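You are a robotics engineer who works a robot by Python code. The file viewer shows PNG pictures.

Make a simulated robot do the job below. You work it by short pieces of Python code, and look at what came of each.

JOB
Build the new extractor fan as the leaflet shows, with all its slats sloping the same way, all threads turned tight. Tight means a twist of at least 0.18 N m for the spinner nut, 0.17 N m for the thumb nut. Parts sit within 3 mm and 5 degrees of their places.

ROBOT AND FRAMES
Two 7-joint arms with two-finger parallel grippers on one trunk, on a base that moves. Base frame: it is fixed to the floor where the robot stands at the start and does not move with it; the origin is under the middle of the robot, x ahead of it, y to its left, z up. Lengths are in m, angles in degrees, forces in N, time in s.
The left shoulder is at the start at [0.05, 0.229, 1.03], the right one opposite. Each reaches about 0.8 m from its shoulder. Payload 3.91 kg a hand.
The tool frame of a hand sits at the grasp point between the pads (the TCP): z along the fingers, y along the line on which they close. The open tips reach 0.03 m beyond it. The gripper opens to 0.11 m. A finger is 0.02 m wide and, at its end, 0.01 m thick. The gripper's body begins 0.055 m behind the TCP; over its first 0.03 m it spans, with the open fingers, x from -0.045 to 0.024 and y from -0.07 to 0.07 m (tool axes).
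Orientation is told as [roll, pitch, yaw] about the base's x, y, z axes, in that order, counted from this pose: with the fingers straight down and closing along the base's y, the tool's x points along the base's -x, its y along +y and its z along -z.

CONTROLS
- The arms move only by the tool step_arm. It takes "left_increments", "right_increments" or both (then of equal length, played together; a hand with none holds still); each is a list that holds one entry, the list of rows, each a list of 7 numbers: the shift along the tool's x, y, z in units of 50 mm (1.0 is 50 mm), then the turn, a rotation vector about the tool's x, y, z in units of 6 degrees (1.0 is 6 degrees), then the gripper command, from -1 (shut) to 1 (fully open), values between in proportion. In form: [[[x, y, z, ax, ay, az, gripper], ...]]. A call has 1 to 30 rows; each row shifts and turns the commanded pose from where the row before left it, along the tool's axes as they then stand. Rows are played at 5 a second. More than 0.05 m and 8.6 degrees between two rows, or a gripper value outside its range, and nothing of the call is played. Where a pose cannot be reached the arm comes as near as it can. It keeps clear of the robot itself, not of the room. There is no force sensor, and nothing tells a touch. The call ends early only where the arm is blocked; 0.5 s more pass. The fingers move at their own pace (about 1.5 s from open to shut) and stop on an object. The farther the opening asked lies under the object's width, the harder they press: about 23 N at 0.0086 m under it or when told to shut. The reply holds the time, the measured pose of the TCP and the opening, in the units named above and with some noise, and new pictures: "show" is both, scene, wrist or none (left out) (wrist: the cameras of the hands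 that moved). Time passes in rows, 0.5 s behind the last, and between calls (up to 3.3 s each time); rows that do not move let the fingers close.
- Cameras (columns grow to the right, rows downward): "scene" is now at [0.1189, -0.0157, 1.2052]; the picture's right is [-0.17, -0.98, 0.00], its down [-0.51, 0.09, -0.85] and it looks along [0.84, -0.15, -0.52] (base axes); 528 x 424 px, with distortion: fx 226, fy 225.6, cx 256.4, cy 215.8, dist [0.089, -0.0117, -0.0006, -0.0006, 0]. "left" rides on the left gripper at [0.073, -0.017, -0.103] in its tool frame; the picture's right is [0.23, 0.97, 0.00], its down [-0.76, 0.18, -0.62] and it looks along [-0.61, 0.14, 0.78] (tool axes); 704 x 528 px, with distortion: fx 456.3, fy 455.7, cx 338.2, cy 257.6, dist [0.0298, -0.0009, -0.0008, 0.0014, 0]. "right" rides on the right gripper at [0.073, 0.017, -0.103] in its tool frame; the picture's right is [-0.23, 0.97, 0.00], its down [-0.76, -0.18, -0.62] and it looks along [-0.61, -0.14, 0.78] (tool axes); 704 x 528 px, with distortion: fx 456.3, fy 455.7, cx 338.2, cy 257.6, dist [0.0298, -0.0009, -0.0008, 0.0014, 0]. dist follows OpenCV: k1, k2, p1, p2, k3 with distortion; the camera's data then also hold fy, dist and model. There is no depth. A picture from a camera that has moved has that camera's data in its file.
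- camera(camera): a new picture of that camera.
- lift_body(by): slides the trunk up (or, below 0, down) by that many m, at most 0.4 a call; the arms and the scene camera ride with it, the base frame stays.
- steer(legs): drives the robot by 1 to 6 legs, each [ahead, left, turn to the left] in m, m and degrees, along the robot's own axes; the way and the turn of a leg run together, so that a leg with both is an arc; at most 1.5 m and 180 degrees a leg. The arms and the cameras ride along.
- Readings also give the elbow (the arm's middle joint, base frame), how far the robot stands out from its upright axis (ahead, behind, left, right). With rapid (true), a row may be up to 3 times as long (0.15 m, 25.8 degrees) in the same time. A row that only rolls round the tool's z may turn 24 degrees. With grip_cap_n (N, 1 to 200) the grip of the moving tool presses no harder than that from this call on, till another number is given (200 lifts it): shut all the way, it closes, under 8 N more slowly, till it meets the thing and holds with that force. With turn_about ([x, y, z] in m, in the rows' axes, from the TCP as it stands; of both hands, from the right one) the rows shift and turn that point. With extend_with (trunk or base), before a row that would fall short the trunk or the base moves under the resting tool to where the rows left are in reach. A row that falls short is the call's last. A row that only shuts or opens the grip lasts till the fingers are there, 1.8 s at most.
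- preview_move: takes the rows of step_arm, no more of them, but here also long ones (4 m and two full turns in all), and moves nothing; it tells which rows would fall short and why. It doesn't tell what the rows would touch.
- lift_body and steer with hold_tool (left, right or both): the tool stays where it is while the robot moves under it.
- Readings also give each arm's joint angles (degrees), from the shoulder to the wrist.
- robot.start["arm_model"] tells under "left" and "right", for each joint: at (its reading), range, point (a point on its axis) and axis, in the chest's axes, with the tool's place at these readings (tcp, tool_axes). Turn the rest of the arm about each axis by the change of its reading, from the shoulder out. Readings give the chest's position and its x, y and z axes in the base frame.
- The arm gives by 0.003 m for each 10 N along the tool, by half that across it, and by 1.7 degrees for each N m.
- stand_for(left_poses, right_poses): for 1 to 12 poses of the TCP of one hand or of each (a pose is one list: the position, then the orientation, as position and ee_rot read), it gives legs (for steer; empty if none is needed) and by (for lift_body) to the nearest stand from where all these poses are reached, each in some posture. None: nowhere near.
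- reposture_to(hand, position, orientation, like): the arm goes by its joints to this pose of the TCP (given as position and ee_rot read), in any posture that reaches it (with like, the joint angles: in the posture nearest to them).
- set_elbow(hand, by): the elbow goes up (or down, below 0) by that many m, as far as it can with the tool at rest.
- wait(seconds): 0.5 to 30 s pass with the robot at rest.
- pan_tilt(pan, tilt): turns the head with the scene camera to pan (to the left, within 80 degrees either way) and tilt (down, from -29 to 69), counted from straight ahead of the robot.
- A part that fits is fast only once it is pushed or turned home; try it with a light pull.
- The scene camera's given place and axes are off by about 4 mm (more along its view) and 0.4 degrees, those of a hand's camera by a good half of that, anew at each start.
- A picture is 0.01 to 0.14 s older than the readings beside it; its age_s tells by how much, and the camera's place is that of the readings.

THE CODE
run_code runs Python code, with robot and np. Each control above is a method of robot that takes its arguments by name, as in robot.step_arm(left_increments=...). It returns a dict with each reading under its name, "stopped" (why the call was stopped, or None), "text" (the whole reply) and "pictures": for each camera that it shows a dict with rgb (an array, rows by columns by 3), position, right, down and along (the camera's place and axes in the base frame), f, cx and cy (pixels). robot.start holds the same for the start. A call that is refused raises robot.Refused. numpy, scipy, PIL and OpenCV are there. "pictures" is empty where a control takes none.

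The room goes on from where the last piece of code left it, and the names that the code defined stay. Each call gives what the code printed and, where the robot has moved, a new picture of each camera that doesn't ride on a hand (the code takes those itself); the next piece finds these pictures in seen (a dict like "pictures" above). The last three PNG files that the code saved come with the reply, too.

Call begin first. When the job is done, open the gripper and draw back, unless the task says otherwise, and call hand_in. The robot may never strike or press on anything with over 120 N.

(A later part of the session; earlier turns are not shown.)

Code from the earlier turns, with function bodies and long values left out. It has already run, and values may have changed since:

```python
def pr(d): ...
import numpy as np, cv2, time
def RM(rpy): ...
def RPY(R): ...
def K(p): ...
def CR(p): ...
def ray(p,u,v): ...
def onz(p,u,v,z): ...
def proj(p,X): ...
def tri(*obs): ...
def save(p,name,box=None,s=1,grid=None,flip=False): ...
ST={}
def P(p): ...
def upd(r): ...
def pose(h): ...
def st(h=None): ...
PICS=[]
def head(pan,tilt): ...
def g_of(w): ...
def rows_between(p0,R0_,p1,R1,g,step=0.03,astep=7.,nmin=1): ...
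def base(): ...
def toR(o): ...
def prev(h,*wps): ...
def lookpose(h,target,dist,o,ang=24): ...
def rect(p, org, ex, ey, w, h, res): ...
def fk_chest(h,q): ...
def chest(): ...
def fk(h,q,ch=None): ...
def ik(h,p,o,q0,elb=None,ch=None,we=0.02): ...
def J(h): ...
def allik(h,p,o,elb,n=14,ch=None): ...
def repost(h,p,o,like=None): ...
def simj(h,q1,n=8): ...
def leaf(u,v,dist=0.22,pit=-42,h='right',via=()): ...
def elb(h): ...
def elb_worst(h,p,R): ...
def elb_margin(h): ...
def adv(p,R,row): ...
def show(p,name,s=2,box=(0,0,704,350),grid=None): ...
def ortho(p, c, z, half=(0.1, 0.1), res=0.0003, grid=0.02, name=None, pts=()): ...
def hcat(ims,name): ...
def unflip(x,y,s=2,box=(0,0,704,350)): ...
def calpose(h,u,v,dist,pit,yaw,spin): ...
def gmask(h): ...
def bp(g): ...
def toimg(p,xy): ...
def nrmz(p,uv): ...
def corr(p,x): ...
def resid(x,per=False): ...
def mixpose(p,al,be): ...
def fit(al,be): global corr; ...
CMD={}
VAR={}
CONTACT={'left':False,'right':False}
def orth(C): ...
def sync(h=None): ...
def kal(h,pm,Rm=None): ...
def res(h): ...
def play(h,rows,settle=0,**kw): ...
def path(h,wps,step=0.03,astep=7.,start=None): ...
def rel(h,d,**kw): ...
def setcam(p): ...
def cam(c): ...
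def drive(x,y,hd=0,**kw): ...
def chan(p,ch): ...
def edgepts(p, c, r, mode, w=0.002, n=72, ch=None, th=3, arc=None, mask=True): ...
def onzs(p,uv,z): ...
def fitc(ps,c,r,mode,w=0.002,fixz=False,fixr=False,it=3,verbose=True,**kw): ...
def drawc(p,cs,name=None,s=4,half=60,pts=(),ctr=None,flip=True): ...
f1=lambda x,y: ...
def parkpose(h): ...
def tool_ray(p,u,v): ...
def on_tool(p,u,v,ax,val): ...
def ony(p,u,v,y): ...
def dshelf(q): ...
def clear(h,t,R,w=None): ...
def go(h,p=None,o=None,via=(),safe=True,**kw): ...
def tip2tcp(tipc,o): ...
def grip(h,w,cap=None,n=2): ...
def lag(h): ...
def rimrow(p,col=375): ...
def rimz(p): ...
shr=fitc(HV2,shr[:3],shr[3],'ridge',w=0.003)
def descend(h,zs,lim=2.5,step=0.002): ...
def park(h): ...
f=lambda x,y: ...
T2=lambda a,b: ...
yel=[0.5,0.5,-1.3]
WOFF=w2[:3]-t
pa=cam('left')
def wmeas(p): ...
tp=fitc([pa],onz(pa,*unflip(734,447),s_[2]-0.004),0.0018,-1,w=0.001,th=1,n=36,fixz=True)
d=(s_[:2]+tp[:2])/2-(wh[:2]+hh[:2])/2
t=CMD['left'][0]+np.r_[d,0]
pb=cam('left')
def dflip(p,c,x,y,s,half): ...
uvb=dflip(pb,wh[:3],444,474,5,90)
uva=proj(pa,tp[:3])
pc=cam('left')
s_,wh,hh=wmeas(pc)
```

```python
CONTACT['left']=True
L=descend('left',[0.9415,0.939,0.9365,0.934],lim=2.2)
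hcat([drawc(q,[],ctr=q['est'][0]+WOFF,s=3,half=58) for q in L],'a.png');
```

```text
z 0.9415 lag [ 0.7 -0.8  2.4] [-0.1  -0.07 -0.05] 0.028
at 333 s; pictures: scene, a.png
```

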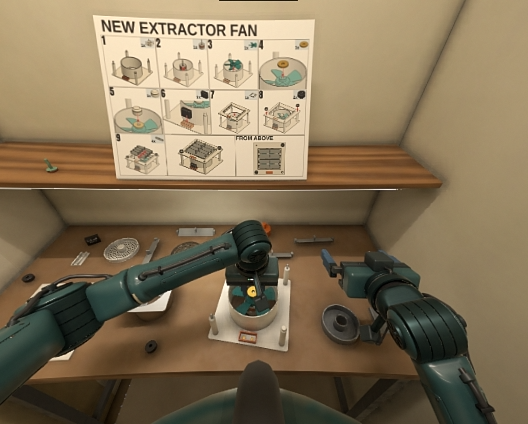

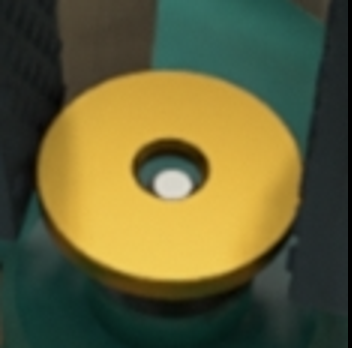

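```python
def relrim(p,ref=(0.7622,-0.3111,0.92)):
    s_=fitc([p],list(ref),shr[3],'ridge',w=0.003,fixr=True,n=180,verbose=False); return p['est'][0]-s_[:3]
for q in (pb,pc,L[0]): print('cmd',q['cmd'][0],'tcp rel rim',relrim(q)*1e3)
hcat([save(q,None,box=(290,150,385,245),s=5,flip=True) for q in (pb,pc,L[0])],'a.png');
```

```text
cmd [ 0.7585 -0.3109  0.9456] tcp rel rim [-3.9922  0.403  24.7758]
cmd [ 0.7588 -0.3108  0.9436] tcp rel rim [-3.5015  0.6478 23.6299]
cmd [ 0.7588 -0.3108  0.9415] tcp rel rim [-3.6839 -0.1584 23.1304]
at 333 s; pictures: a.png
```

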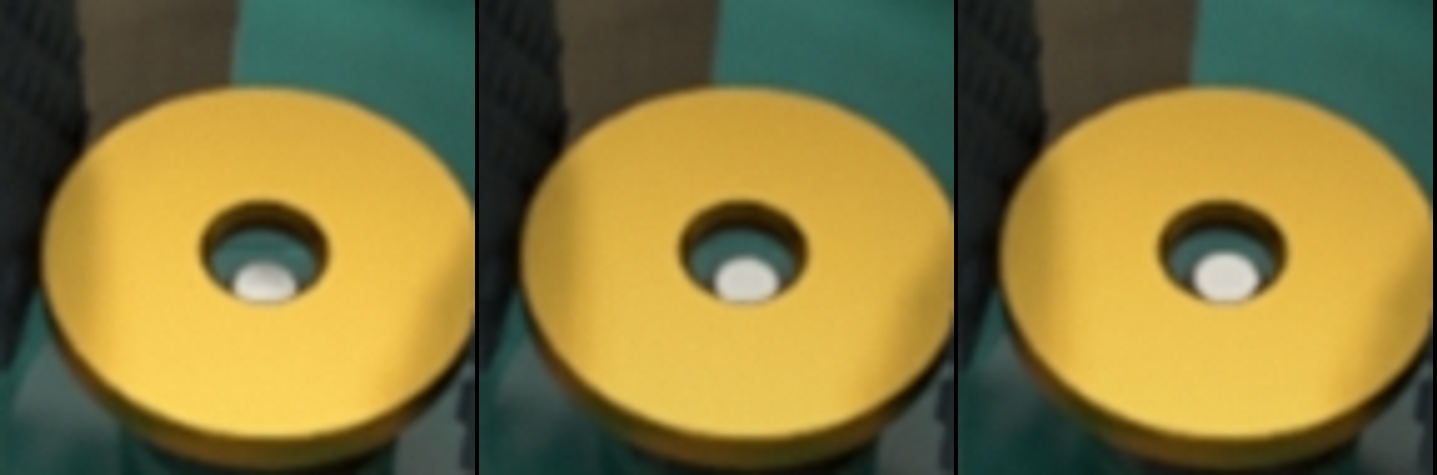

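```python
L=[]
def probe(h,d,ref=(0.7622,-0.3111,0.92),step=0.002):
    rel(h,d,step=step,quiet=True,check=False); p,e,ea=lag(h); L.append(p); print('cmd',CMD[h][0],'lag',e.round(1),ea.round(2),'rel rim',(relrim(p,ref)*1e3).round(2)); return p
probe('left',[0,0,0.003]); probe('left',[0.0008,0,0]); probe('left',[0,0,-0.002]); probe('left',[0,0,-0.002])
hcat([save(q,None,box=(290,150,385,245),s=3.6,flip=True) for q in L],'a.png');
```

```text
cmd [ 0.7588 -0.3108  0.9445] lag [-0.3 -0.9  1.2] [ 0.    0.03 -0.03] rel rim [-3.03 -0.03 24.41]
cmd [ 0.7596 -0.3108  0.9445] lag [-0.3 -0.1  0.4] [0.   0.03 0.07] rel rim [-1.89  0.96 24.37]
cmd [ 0.7596 -0.3108  0.9425] lag [ 0.5 -0.8  0.6] [-0.1   0.03 -0.05] rel rim [-1.84  0.44 23.12]
cmd [ 0.7596 -0.3108  0.9405] lag [ 0.3 -0.9  2.2] [-0.1   0.03 -0.05] rel rim [-2.12  0.34 22.83]
at 337 s; pictures: scene, a.png
```

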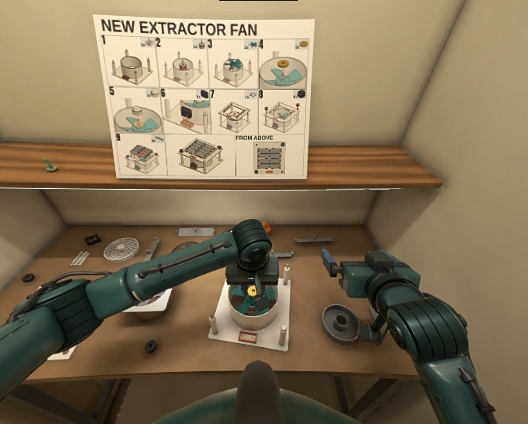

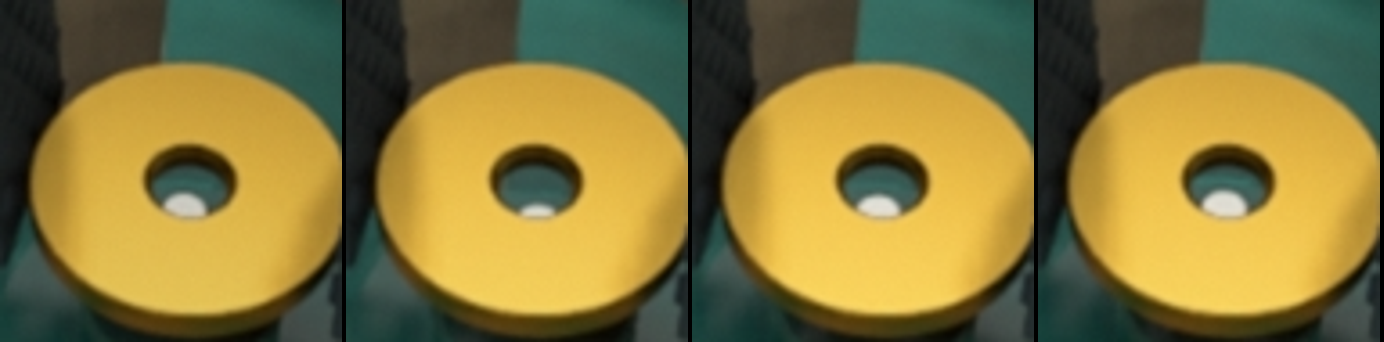

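```python
def tipoff(p,d):
    t,R=p['est']; hh=fitc([p],t+WOFF,0.0042,1,ch=[1,0,0],w=0.001,th=1,fixz=True,n=72,verbose=False)
    wh=fitc([p],t+WOFF,0.0144,-1,ch=yel,w=0.0015,th=1,fixz=True,verbose=False)
    c=proj(p,wh[:3]); u0,v0=int(c[0])-16,int(c[1])-20; a=p['rgb'][v0:v0+36,u0:u0+32].astype(float)
    b=cv2.resize(a,None,fx=8,fy=8,interpolation=cv2.INTER_CUBIC); m=(b[...,2]>150)&(b[...,0]>150)
    ys,xs=np.nonzero(m); far=ys.max(); u=(xs.mean()+.5)/8-.5+u0; v=(far+.5)/8-.5+v0
    X=onz(p,u,v,wh[2]-d); dirn=(X-p['position'])[:2]; dirn/=np.linalg.norm(dirn)
    X[:2]-=dirn*0.0020
    return ((X-wh[:3])*1e3).round(2),hh[3].round(4),((hh-wh)[:2]*1e3).round(2),((xs.max()-xs.min())/8).round(1)
for q in [pb,pc,PICS[pc['id']+1]]+L: print(q['id'],(relrim(q)*1e3).round(1),tipoff(q,0.0035+max(0,relrim(q)[2]-0.023)))
```

```text
104 [-4.   0.4 24.8] (array([ 1.14,  0.06, -5.28]), np.float64(0.0042), array([ 0.22, -0.05]), np.float64(11.2))
105 [-3.5  0.6 23.6] (array([ 0.84, -0.18, -4.13]), np.float64(0.0042), array([ 0.19, -0.07]), np.float64(11.5))
106 [-3.7 -0.2 23.1] (array([ 0.92, -0.19, -3.63]), np.float64(0.0042), array([ 0.21, -0.07]), np.float64(12.0))
107 [-3.  -0.  24.4] (array([ 0.42,  0.33, -4.91]), np.float64(0.0042), array([ 0.19, -0.04]), np.float64(10.4))
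108 [-1.9  1.  24.4] (array([-0.7 , -0.46, -4.87]), np.float64(0.0042), array([ 0.3 , -0.04]), np.float64(7.9))
109 [-1.8  0.4 23.1] (array([-0.7 , -0.  , -3.62]), np.float64(0.0042), array([ 0.18, -0.04]), np.float64(10.8))
110 [-2.1  0.3 22.8] (array([-0.31,  0.1 , -3.5 ]), np.float64(0.0042), array([ 0.15, -0.05]), np.float64(11.5))
at 337 s; pictures: none, as the robot has not moved
```

```python
L=[]
for d in ([0,0,0.003],[-0.0006,0,0]):
    q=probe('left',d); print('   ',tipoff(q,0.0035+max(0,relrim(q)[2]-0.023)))
for d in ([0,0,-0.0015],[0,0,-0.002]):
    q=probe('left',d)
hcat([save(q,None,box=(290,150,385,245),s=3.6,flip=True) for q in L],'a.png');
```

```text
cmd [ 0.7596 -0.3108  0.9435] lag [ 0.2 -0.9 -0.8] [0.   0.03 0.07] rel rim [-2.18  0.37 22.81]
    (array([-0.24,  0.06, -3.5 ]), np.float64(0.0042), array([ 0.16, -0.05]), np.float64(11.6))
cmd [ 0.759  -0.3108  0.9435] lag [-0.  -0.7 -0.2] [ 0.    0.03 -0.03] rel rim [-3.31  0.42 23.08]
    (array([ 0.78,  0.04, -3.58]), np.float64(0.0042), array([ 0.21, -0.06]), np.float64(12.2))
cmd [ 0.759  -0.3108  0.942 ] lag [ 0.3 -0.1  1.2] [ 0.    0.03 -0.03] rel rim [-2.59  0.58 22.43]
cmd [ 0.759  -0.3108  0.94  ] lag [ 0.3 -0.  -0.3] [ 0.    0.03 -0.03] rel rim [-3.01  0.43 20.34]
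at 341 s; pictures: scene, a.png
```

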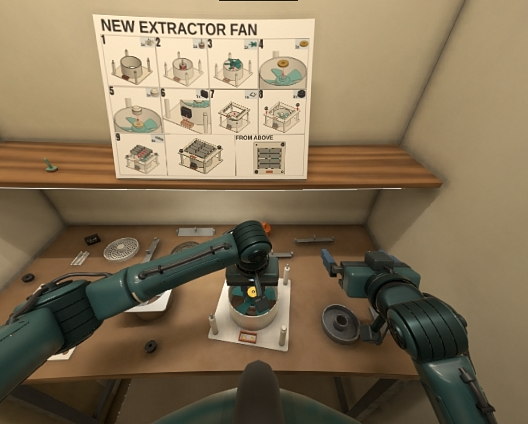

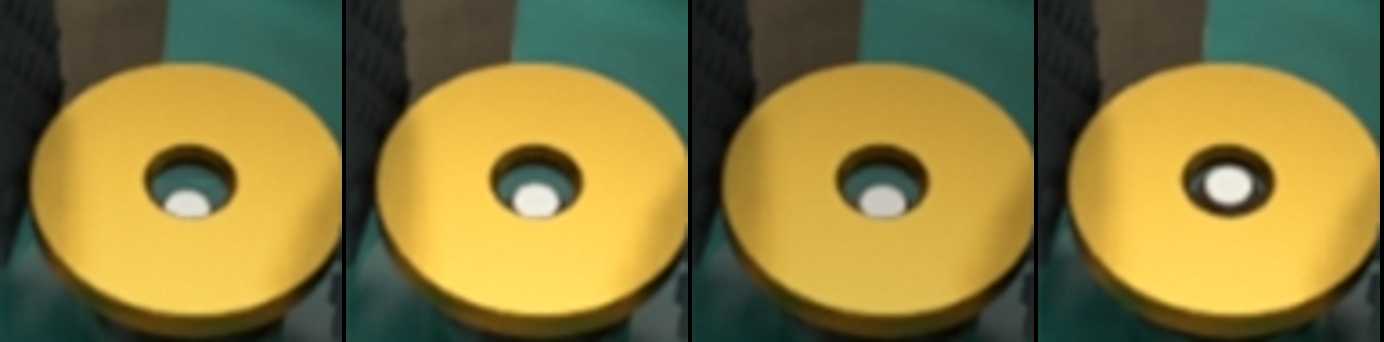

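```python
L=[]
for d in (-0.003,-0.003,-0.002,-0.002):
    q=probe('left',[0,0,d])
    if q['est'][0][2]-CMD['left'][0][2]>0.002: break
hcat([save(q,None,box=(290,150,385,245),s=3.6,flip=True) for q in L],'a.png');
```

```text
cmd [ 0.759  -0.3108  0.937 ] lag [ 0.  -1.1  0.3] [ 0.    0.03 -0.03] rel rim [-3.1   0.31 16.78]
cmd [ 0.759  -0.3108  0.934 ] lag [-0.1 -0.9  0.5] [ 0.    0.03 -0.03] rel rim [-3.22  0.21 13.98]
cmd [ 0.759  -0.3108  0.932 ] lag [-0.3 -1.   2. ] [-0.   -0.07 -0.03] rel rim [-3.44  0.15 13.45]
at 344 s; pictures: scene, a.png
```

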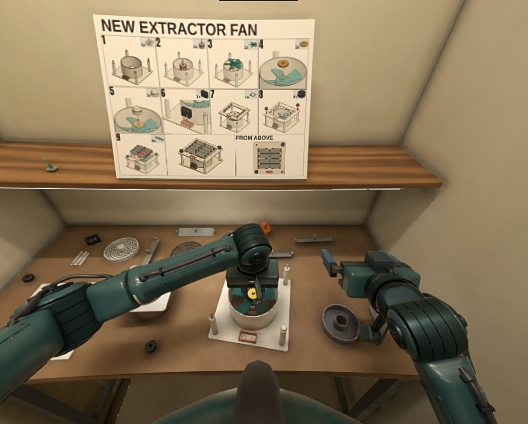

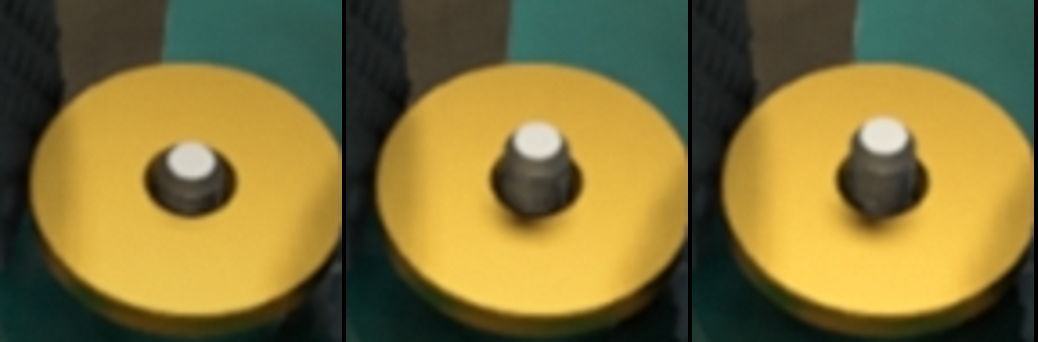

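```python
rel('left',[0,0,0.0012],quiet=True); grip('left',0.045); CONTACT['left']=False; VAR['left'][0]+=0.3
go('left',[0.75,-0.311,0.99],step=0.02,via=[([0.759,-0.311,0.96],None)]); grip('left',0.11); p=cam('left'); show(p,'a.png')
go('left',[0.70,-0.25,1.0],[0,-5,-30]); p2=cam('left'); show(p2,'b.png'); LH=[p,p2]
```

```text
left opening 0.0449 res [-0.4 -0.7 -0.1]
left [ 0.7499 -0.3117  0.9905] [-0.1 -8.  -0.2] res [-0.1 -1.   0.7] [ 0.  0. -0.] open 0.0449 J [  56   15  -69  101   51 -103   74] elb [ 0.64 -0.03  1.11]
left opening 0.1098 res [-0.  -1.   0.6]
left [ 0.7004 -0.2499  0.9999] [ -0.   -5.  -30.1] res [ 1.   0.3 -0.4] [-0.1  0.  -0.2] open 0.1098 J [  56   30  -69  117   61 -102   48] elb [0.61 0.04 1.12]
at 351 s; pictures: scene, a.png, b.png
```

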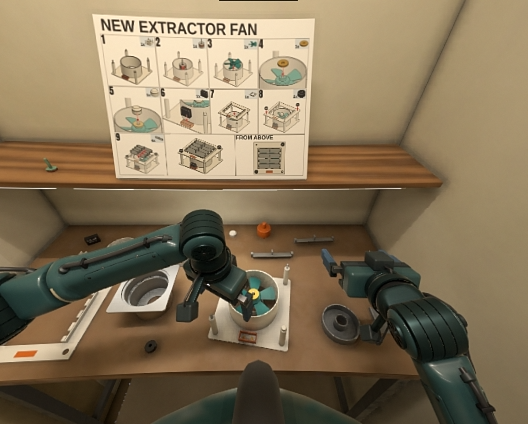

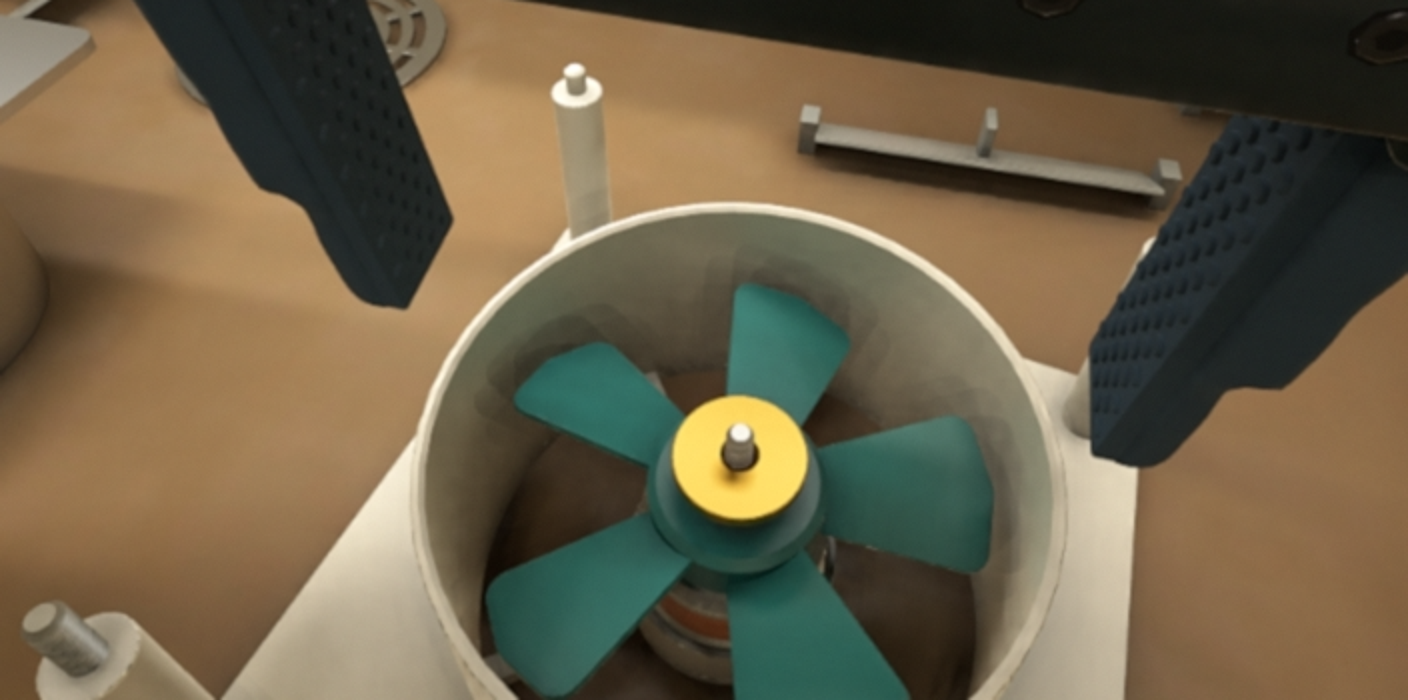

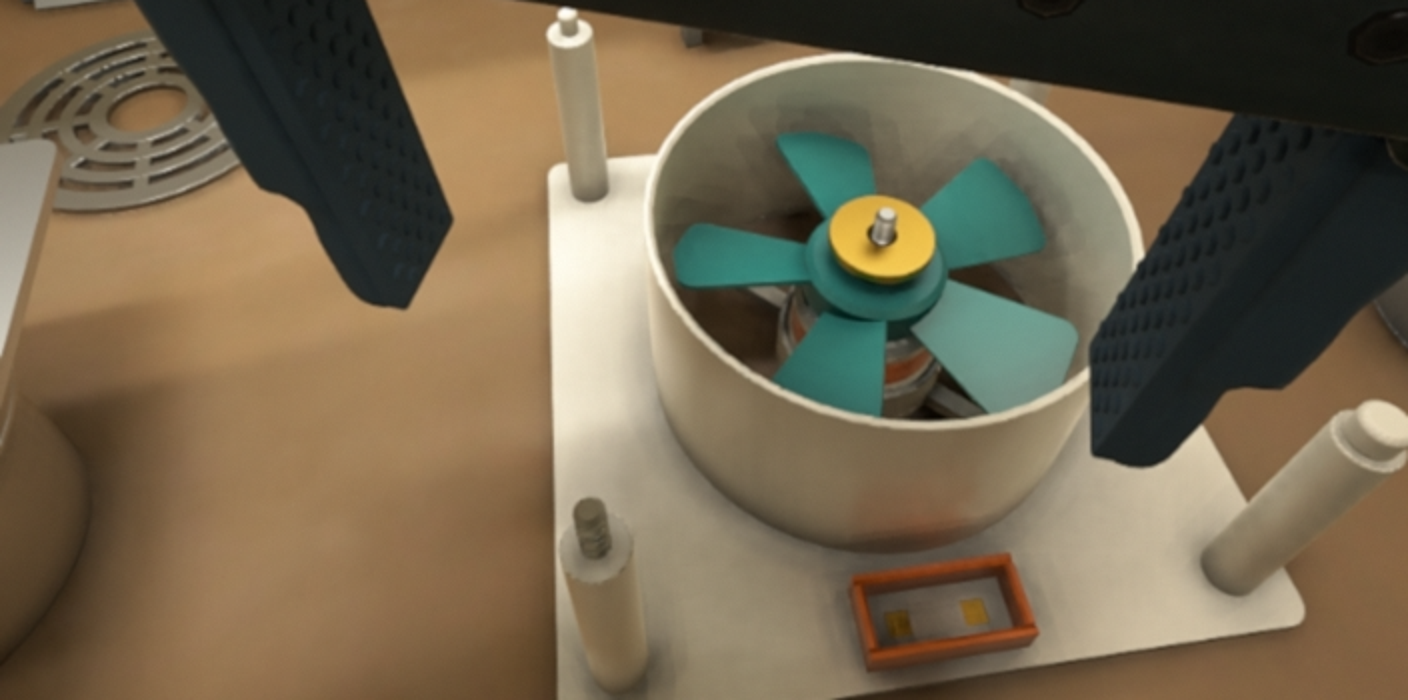

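```python
def park(h):
    t,o=parkpose(h); go(h,t,o,quiet=True)
    for k in range(2):
        upd(robot.set_elbow(hand=h,by=-0.15))
        if ST['stands out'][2 if h=='left' else 3]<0.37: break
    sync(h); st(h); print(ST['stands out'])
park('left')
drive(0.395,-0.13,0)
NV=[]
for t,o in [([0.90,-0.25,0.985],[0,-35,10]),([0.96,-0.20,0.925],[0,-32,-25])]:
    go('right',t,o,via=([([0.91,-0.185,0.975],[0,-33,-25])] if t[0]>0.95 else [])); NV.append(cam('right'))
hcat([show(q,None,s=3,box=(240,60,470,290)) for q in NV],'a.png');
```

```text
left [ 0.7595 -0.1159  1.0507] [  0.2 -64.9  -0.1] open 0.1098 J [-9.0, 13.6, -11.2, 138.7, -7.9, -64.6, 19.4] elb [ 0.35  -0.026  0.971]
[0.463, 0.295, 0.355, 0.346]
base [ 0.392  -0.1329  0.3   ] out [0.463, 0.295, 0.356, 0.346]
right [ 0.9003 -0.2499  0.9849] [ -0.2 -35.    9.9] res [ 0.3  0.1 -0. ] [-0.1 -0.  -0.1] open 0.1097 J [ 18   2 -19 110   2 -92  11] elb [ 0.56 -0.37  0.98]
right [ 0.9603 -0.1994  0.9254] [ -0. -32. -25.] res [0.5 1.1 0.7] [0.  0.  0.1] open 0.1097 J [ 30 -10 -26  76 -20 -87  51] elb [ 0.61 -0.3   1.02]
at 364 s; pictures: scene, a.png
```

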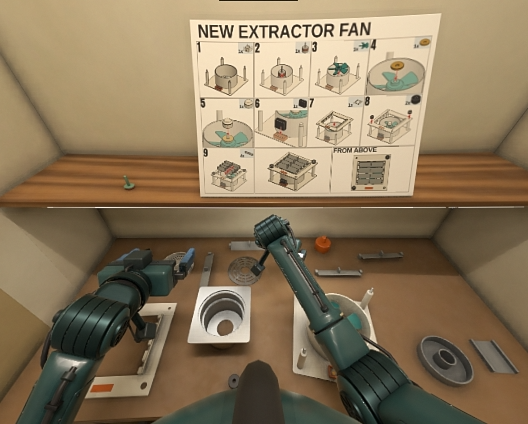

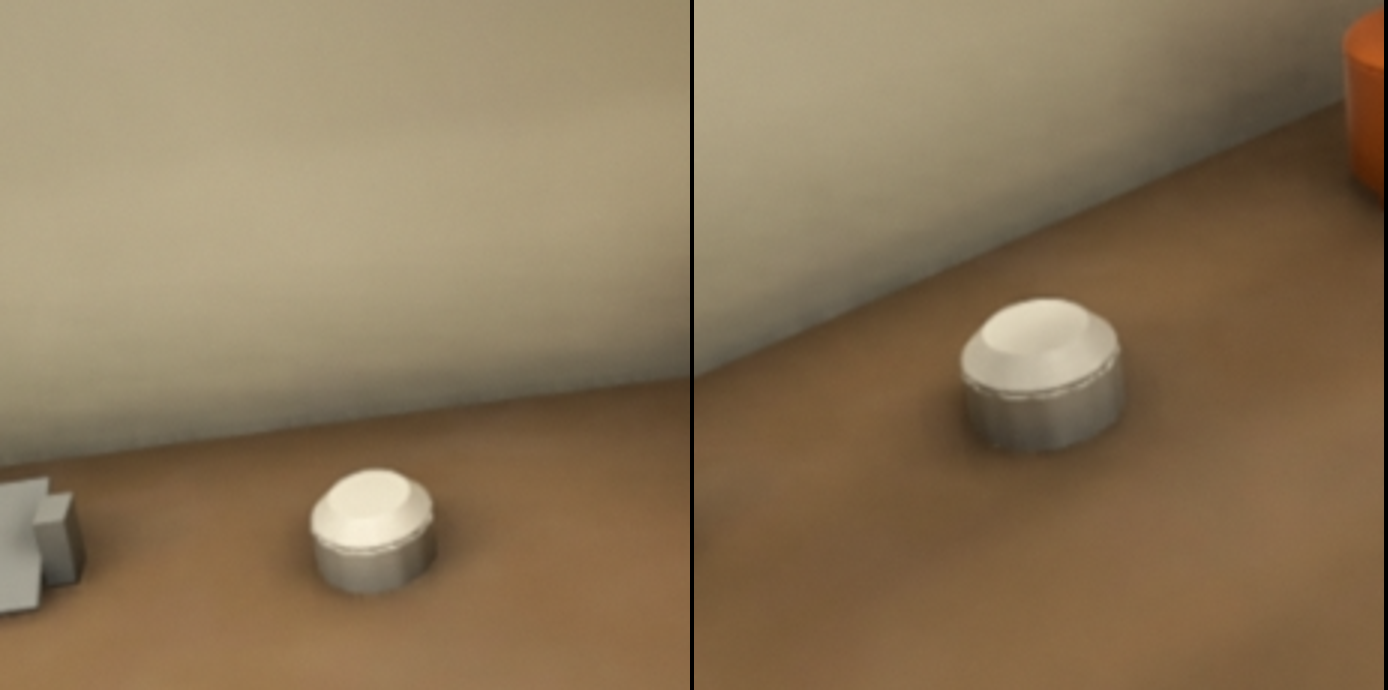

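```python
f=lambda x,y:unflip(x,y,3,(240,60,470,290))
n0,e=tri((NV[0],*f(370,494)),(NV[1],*f(1036-694,327))); print(n0,e)
nt=fitc(NV,[n0[0],n0[1],0.8605],0.013,-1,w=0.002,th=2,n=72)
upd(robot.set_elbow(hand='right',by=0.06)); st('right')
grip('right',0.05)
O=[0,-28,-22]; fw=np.array([np.cos(np.radians(-22)),np.sin(np.radians(-22)),0])
tg=tip2tcp(np.array([nt[0],nt[1],0.8565])+0.004*fw,O)
go('right',tg-0.015*RM(O)[:,2],O,step=0.012); p=cam('right'); print(clear('right',*CMD['right']))
n1=fitc([p],nt[:3],nt[3],-1,w=0.002,th=1.5,fixz=True)
hcat([drawc(q,[nt],s=4,half=55) for q in NV]+[drawc(p,[n1],s=2.5,half=90)],'a.png');
```

```text
[ 1.0318 -0.2327  0.8632] [0.4, 0.4]
circle [ 1.0313 -0.2324  0.8602  0.013 ] n [72, 67] mad 0.52
right [ 0.961  -0.1984  0.9266] [  0.  -32.3 -25. ] open 0.1097 J [48.5, 9.3, -62.0, 76.0, 13.9, -88.8, 78.0] elb [ 0.683 -0.392  1.069]
right opening 0.0505 res [0.4 1.  0.8]
right [ 1.0153 -0.2259  0.8962] [  0.  -28.  -22.1] res [-0.2  0.2 -0.2] [ 0.1  0.  -0.2] open 0.0505 J [ 52   6 -58  57  20 -76  66] elb [ 0.7  -0.38  1.09]
{'shelf': np.float64(0.00989717347736968), 'wall': np.float64(0.024603216412345974), 'table': np.float64(0.01598999682430935)}
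circle [ 1.0302 -0.2321  0.8602  0.0129] n [72] mad 0.29
at 369 s; pictures: scene, a.png
```

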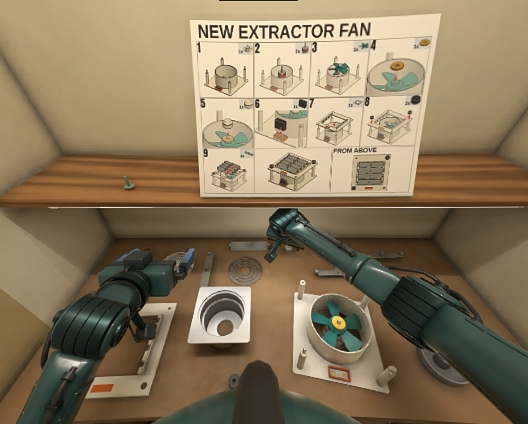

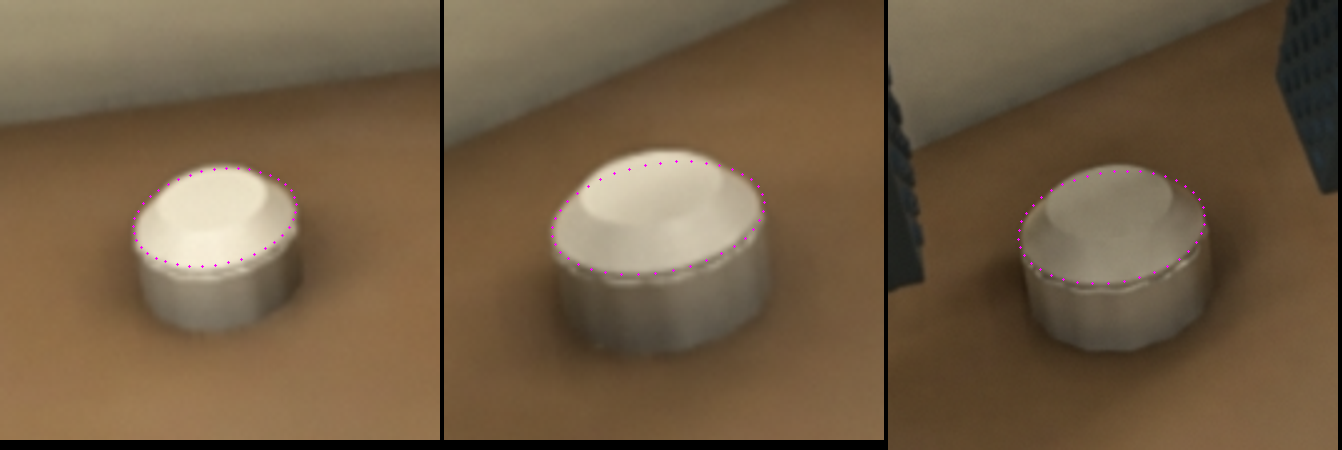

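```python
tg=tip2tcp(np.array([1.0303,-0.2322,0.8565])+0.004*fw,O)
go('right',tg,O,step=0.005); grip('right',0.034); grip('right',0.0); p0=cam('right')
NOFF=np.array([1.0303,-0.2322,0.85])-CMD['right'][0]; zg=CMD['right'][0][2]
rel('right',[0,0,0.008],step=0.004,quiet=True)
go('right',[0.90,-0.185,0.975],via=[([0.96,-0.2,0.925],None)],step=0.02); p1=cam('right')
go('right',[0.80,-0.49,0.99],[0,-28,-22],via=[([0.86,-0.22,0.995],None)],step=0.03)
p2=cam('right')
hcat([show(q,None,s=2,box=(240,60,470,290)) for q in (p0,p1,p2)],'a.png');show(p2,'b.png');
```

```text
right [ 1.021  -0.2282  0.8831] [  0.  -28.  -22.1] res [0.1 0.8 0.7] [ 0.1 -0.1 -0.2] open 0.0505 J [ 52   5 -58  52  20 -72  66] elb [ 0.7  -0.37  1.09]
right opening 0.0342 res [0.  0.7 0.6]
right opening 0.0251 res [0.1 0.7 0.6]
Traceback (most recent call last):
  File "code68", line 6, in <module>
    go('right',[0.90,-0.185,0.975],via=[([0.96,-0.2,0.925],None)],step=0.02); p1=cam('right')
    ~~^^^^^^^^^^^^^^^^^^^^^^^^^^^^^^^^^^^^^^^^^^^^^^^^^^^^^^^^^^^^^^^^^^^^^^
RuntimeError: clearance shelf -0.0038 at [ 0.95   -0.1975  0.9333]
at 373 s; pictures: scene
```

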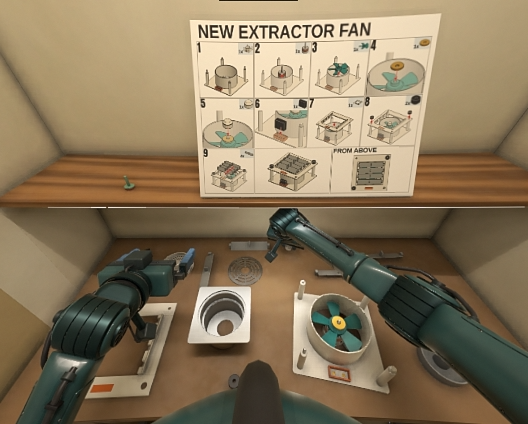

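```python
go('right',[0.89,-0.18,0.985],via=[([0.955,-0.19,0.917],None),([0.91,-0.18,0.937],None)],step=0.02); p1=cam('right')
go('right',[0.80,-0.49,0.995],[0,-28,-22],via=[([0.86,-0.22,0.995],None)],step=0.03)
p2=cam('right')
hcat([show(q,None,s=2,box=(240,60,470,290)) for q in (p0,p1,p2)],'a.png');show(p2,'b.png');
```

```text
right [ 0.8902 -0.1797  0.9853] [  0.1 -28.  -22.2] res [0.7 0.8 0.8] [ 0.1 -0.  -0.1] open 0.0251 J [  47   12  -60   96   19 -106   80] elb [ 0.68 -0.41  1.07]
right [ 0.8007 -0.4906  0.9961] [  0.  -28.  -21.9] res [ 0.7 -0.6  1.1] [-0.   0.   0.1] open 0.0251 J [  4  62 -14 127  38 -86  59] elb [ 0.48 -0.63  1.12]
at 382 s; pictures: scene, a.png, b.png
```

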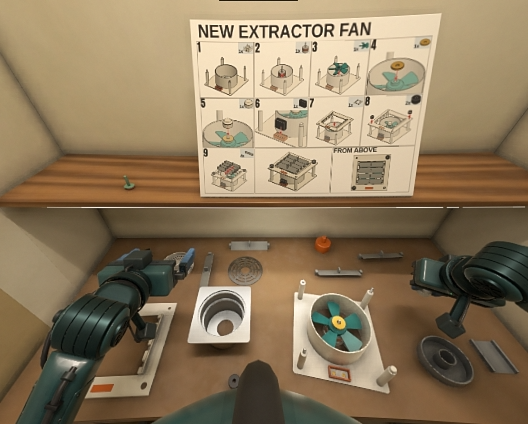

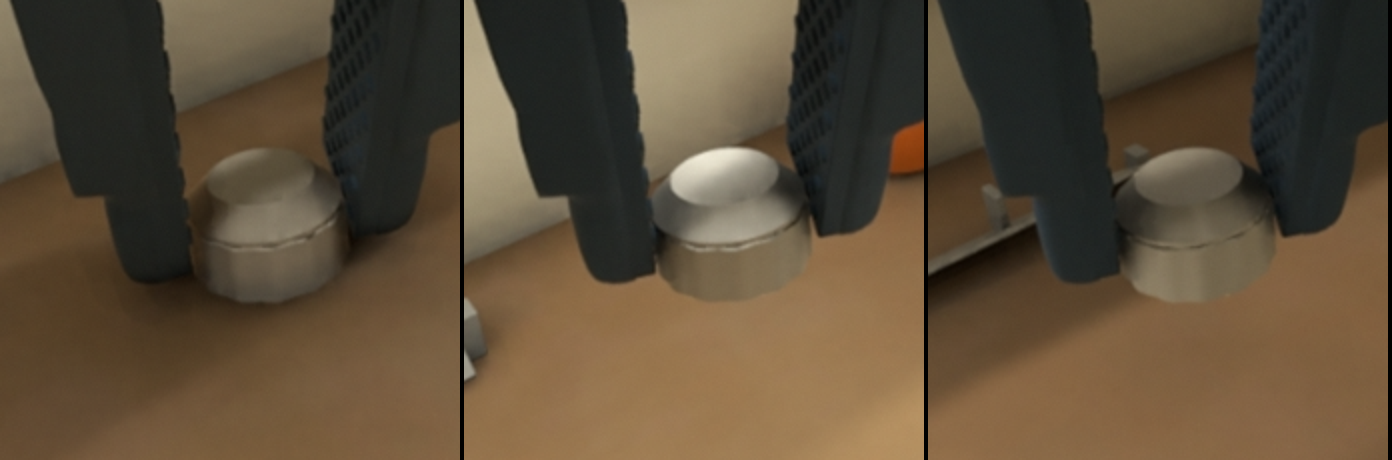

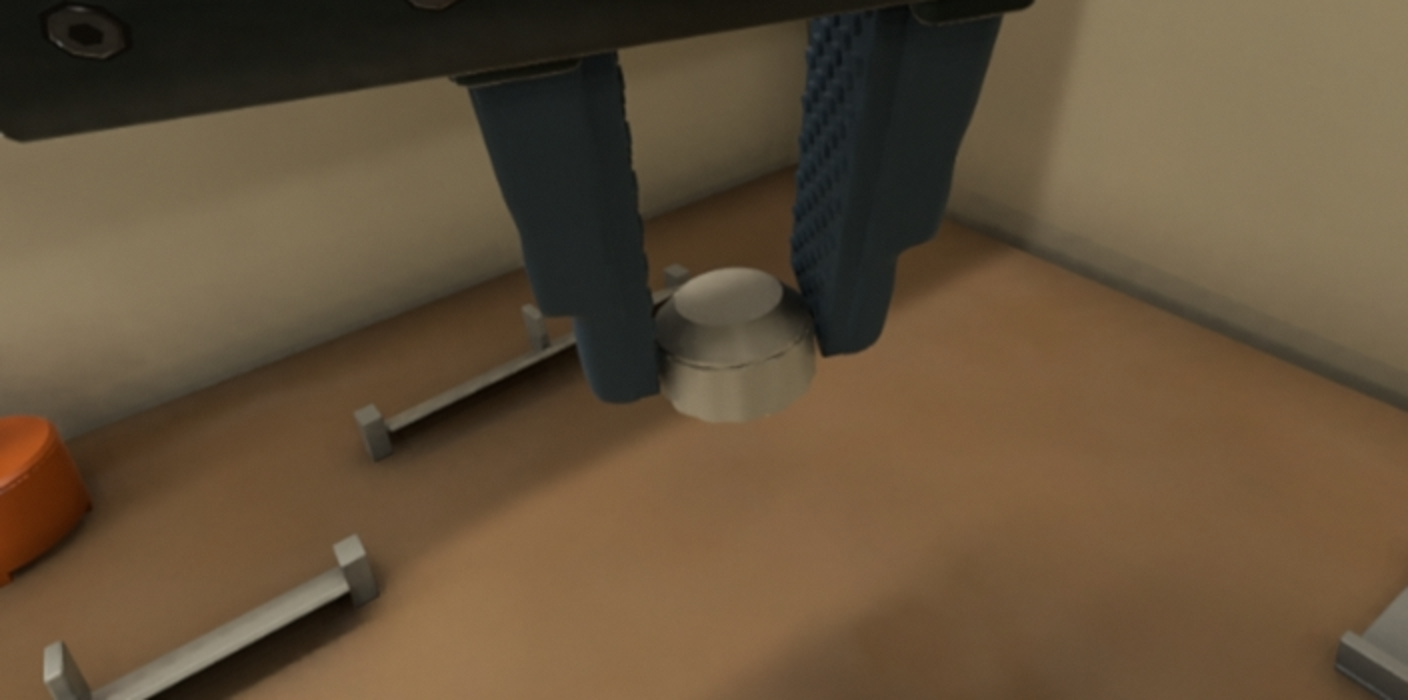

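```python
drive(0.31,-0.135,0)
O=[0,-28,0]
go('right',[0.82,-0.515,0.90],O,via=[([0.82,-0.515,0.98],O)],step=0.025); cam('right')
CONTACT['right']=True
L=descend('right',[0.887,0.8845,0.8825],lim=1.5)
grip('right',0.05); CONTACT['right']=False
go('right',[0.81,-0.515,0.915],[0,-10,25],step=0.02,via=[([0.82,-0.515,0.905],O)]); NV=[cam('right')]
go('right',[0.828,-0.515,0.905],[0,0,0],step=0.02); NV.append(cam('right'))
c=[0.82+0.0101,-0.515,0.8602]
nt=fitc(NV,c,0.013,-1,w=0.003,th=2,n=72)
hcat([drawc(q,[nt],s=5,half=65) for q in NV],'a.png');
```

```text
base [ 0.3043 -0.135   0.    ] out [0.463, 0.295, 0.356, 0.575]
right [ 0.8199 -0.5152  0.8997] [ -0.1 -28.1  -0. ] res [-0.1 -0.1 -0.1] [-0. -0. -0.] open 0.0251 J [ 14  43 -15  93  38 -69  14] elb [ 0.43 -0.57  1.05]
z 0.887 lag [-0.1 -0.8  0.3] [-0.04 -0.05 -0.02] 0.0251
z 0.8845 lag [-0.3 -0.6  0.7] [-0.04 -0.05 -0.02] 0.0251
z 0.8825 lag [-0.1 -1.5  1.3] [-0.04 -0.05 -0.02] 0.0251
right opening 0.0498 res [-0.7 -1.5  1.1]
right [ 0.8099 -0.5155  0.9154] [ -0.  -10.   25.1] res [-0.1 -1.   0.7] [-0.   0.   0.1] open 0.0498 J [ 29  45 -24  83  52 -87 -14] elb [ 0.48 -0.58  1.08]
right [ 0.8279 -0.5147  0.9048] [-0. -0. -0.] res [-0.3  1.1 -0.7] [-0.1 -0.1 -0.1] open 0.0498 J [ 38  37 -27  70  44 -95   8] elb [ 0.53 -0.54  1.08]
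circle [ 0.8285 -0.5161  0.8606  0.0128] n [72, 72] mad 0.28
at 399 s; pictures: scene, a.png
```

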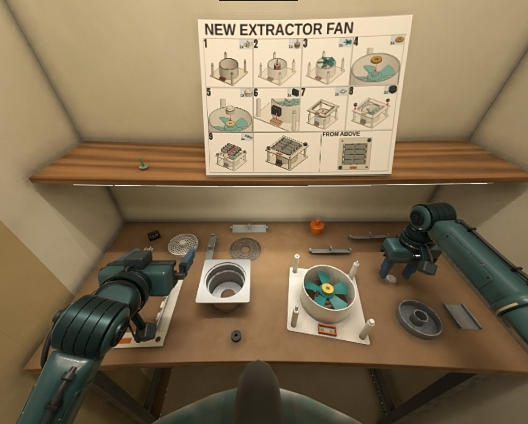

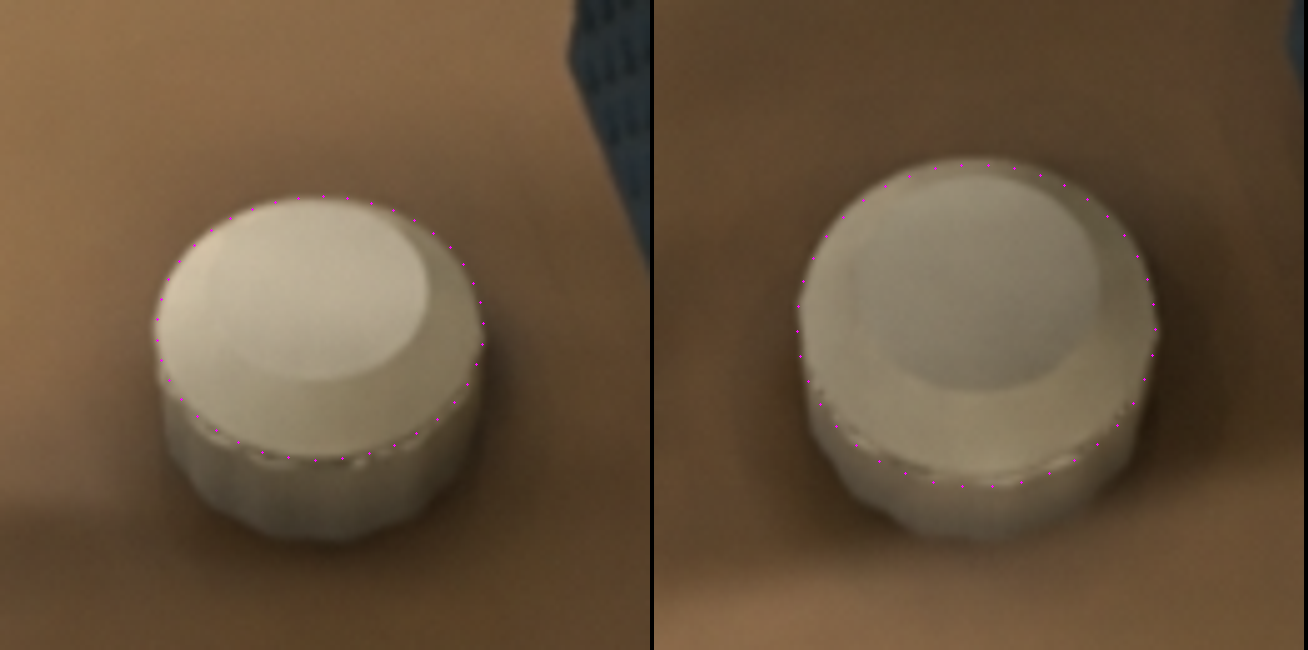

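```python
n1=fitc([NV[1]],nt[:3],0.013,-1,w=0.002,th=2,n=72,fixz=True,arc=(180,100))
c=np.array([n1[0]-0.0003,n1[1],0.8822])
go('right',c,[0,0,90],via=[(c+[0,0,0.02],[0,0,90])],step=0.008,astep=8.4)
grip('right',0.032); grip('right',0.0,cap=8); grip('right',0.04)
go('right',c,[0,0,0],astep=8.4); grip('right',0.032); grip('right',0.0,cap=200); p0=cam('right')
t,R=p0['est']; n2=fitc([p0],[t[0],t[1],0.8606],0.013,-1,w=0.0015,th=1.5,n=72,fixz=True,fixr=True,arc=(180,45)); print(n2[:3]-t)
rel('right',[0,0,0.02],step=0.01); p1=cam('right')
hcat([drawc(p0,[n2],s=4,half=80),drawc(p1,[n2+[0,0,0.02,0]],s=4,half=80)],'a.png');
```

```text
circle [ 0.8291 -0.5164  0.8606  0.0127] n [40] mad 0.02
right [ 0.8289 -0.5168  0.8823] [-0. -0. 90.] res [ 0.3 -1.2  0.3] [ 0.1 -0.1 -0. ] open 0.0498 J [ 42  41 -41  66  54 -87 -79] elb [ 0.53 -0.56  1.1 ]
right opening 0.0323 res [ 0.3 -1.2  0.3]
right opening 0.0253 res [ 0.3 -1.2  0.3]
right opening 0.0404 res [ 0.3 -1.2  0.3]
right [ 0.8288 -0.5168  0.8822] [ 0.1  0.1 -0. ] res [ 0.2 -1.   0.1] [ 0.1  0.1 -0. ] open 0.0404 J [ 37  35 -26  66  43 -92   5] elb [ 0.53 -0.53  1.08]
right opening 0.0319 res [ 0.3 -1.   0.2]
right opening 0.025 res [ 0.3 -1.   0.2]
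circle [ 0.8283 -0.517   0.8606  0.013 ] n [17] mad 0.02
[-0.0007 -0.0001 -0.0218]
right [ 0.8291 -0.5171  0.9023] [ 0.1  0.1 -0. ] res [ 0.5 -1.  -0.2] [ 0.1  0.1 -0. ] open 0.025 J [ 38  36 -26  68  44 -95   6] elb [ 0.53 -0.54  1.08]
at 412 s; pictures: scene, a.png
```

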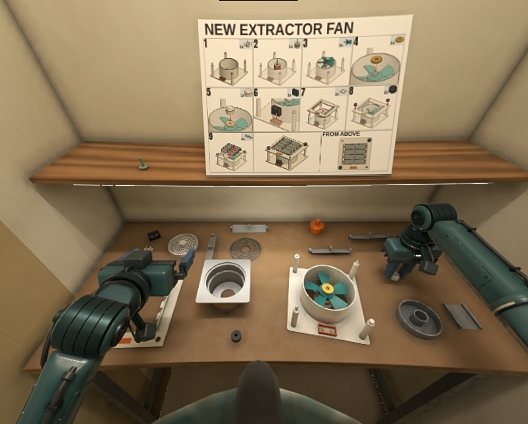

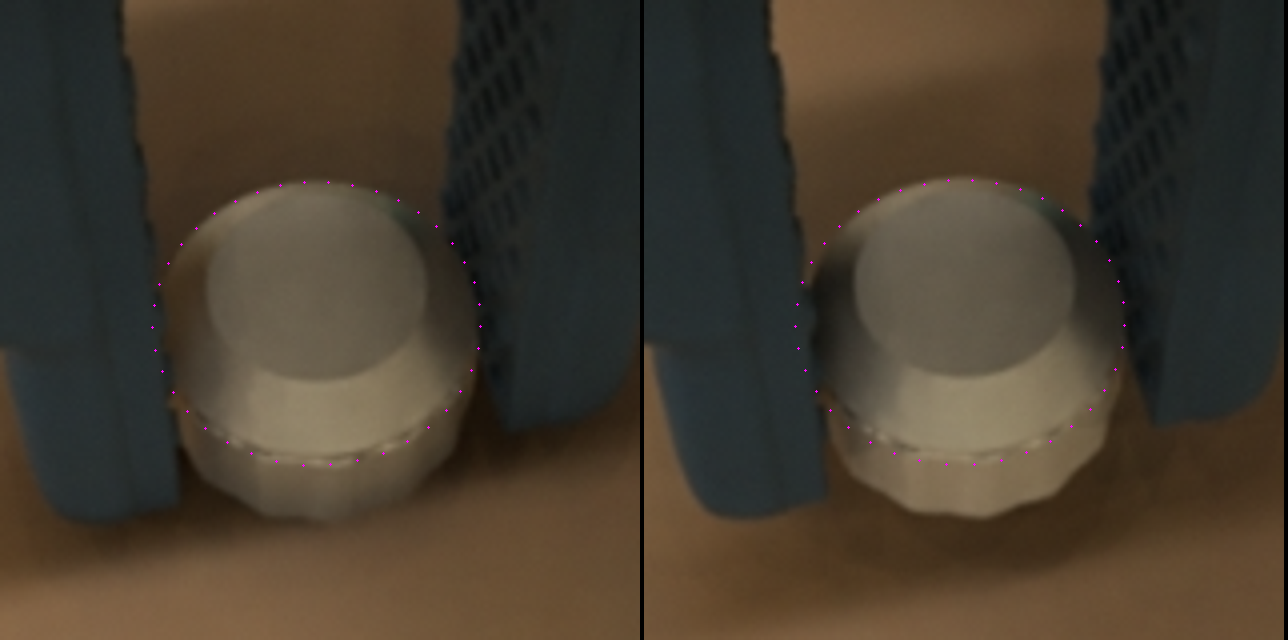

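```python
go('right',[0.80,-0.50,1.0],via=[([0.82,-0.517,0.93],None)],step=0.03)
FL,e=tri((LH[0],*unflip(43,622)),(LH[1],*unflip(589,510))); print('FL stud',FL,e)
print('BL',tri((LH[0],*unflip(575,72)),(LH[1],*unflip(567,15))))
O=[0,-48,-42]; zt=RM(O)[:,2]
PG=np.array([FL[0],FL[1],0.897])-0.016*zt
grip('left',0.05)
go('left',PG-0.04*zt+[0,0,0.01],O,via=[([0.66,-0.1,1.02],O)]); p=cam('left'); show(p,'a.png'); print(clear('left',*CMD['left']))
print(proj(p,[FL[0],FL[1],0.897]),unflip(0,0))
```

```text
right [ 0.7997 -0.5     1.0001] [ 0.1  0.  -0. ] res [-1.  -0.1  0.2] [ 0.  -0.2  0. ] open 0.025 J [  40   45  -27   88   54 -108   18] elb [ 0.52 -0.57  1.11]
FL stud [ 0.6939 -0.2214  0.9405] [0.1, 0.1]
BL (array([ 0.8522, -0.2452,  0.9307]), [0.1, 0.1])
left opening 0.0502 res [0.  0.  0.1]
left [ 0.6623 -0.1931  0.9445] [ -0.1 -48.  -41.9] res [-0.5  0.3  0.1] [-0.  0.  0.] open 0.0502 J [  3   8 -50 120   0 -68  11] elb [0.39 0.13 0.97]
{'shelf': np.float64(0.21499084476673425), 'wall': np.float64(0.3726238811384963), 'table': np.float64(0.06790067200042427)}
[337.3292 124.1584] (703.25, 349.25)
at 421 s; pictures: scene, a.png
```

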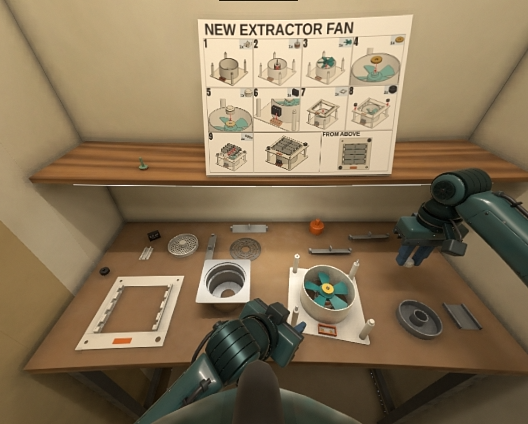

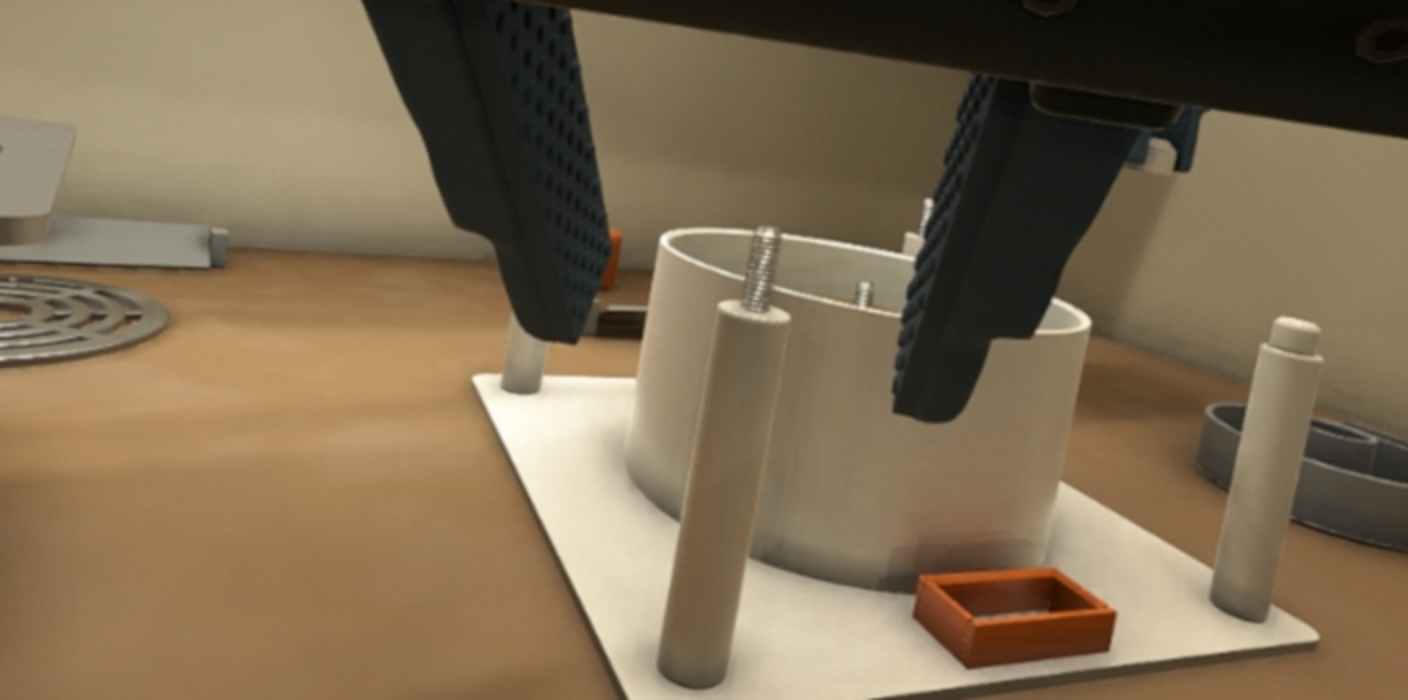

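```python
go('left',PG,O,step=0.012); grip('left',0.022); pl=cam('left'); CONTACT['left']=True
grip('left',0.0,cap=15); pl2=cam('left')
hcat([show(q,None,s=1.5,box=(150,0,600,330)) for q in (pl,pl2)],'a.png')
go('right',[0.761,-0.312,0.99],[0,0,0]); pa=cam('right')
s_=fitc([pa],[0.761,-0.312,0.92],shr[3],'ridge',w=0.003,fixr=True,n=180)
drawc(pa,[s_],'b.png',s=2.5,half=190);
```

```text
left [ 0.6846 -0.2135  0.9077] [ -0. -48. -42.] res [-1.1 -0.4 -0. ] [-0.  0.  0.] open 0.0502 J [  5   6 -50 109  -1 -60  11] elb [0.4  0.11 0.96]
left opening 0.0218 res [-1.1 -0.3 -0. ]
left opening 0.0134 res [-1.   0.1  0.2]
right [ 0.7611 -0.3114  0.9899] [ 0.  -0.1  0. ] res [ 0.1  1.4 -0.4] [ 0.1 -0.2  0. ] open 0.025 J [  52   37  -57  102   62 -103   53] elb [ 0.57 -0.54  1.12]
circle [ 0.7616 -0.3132  0.9181  0.0633] n [108] mad 0.07
at 427 s; pictures: scene, a.png, b.png
```

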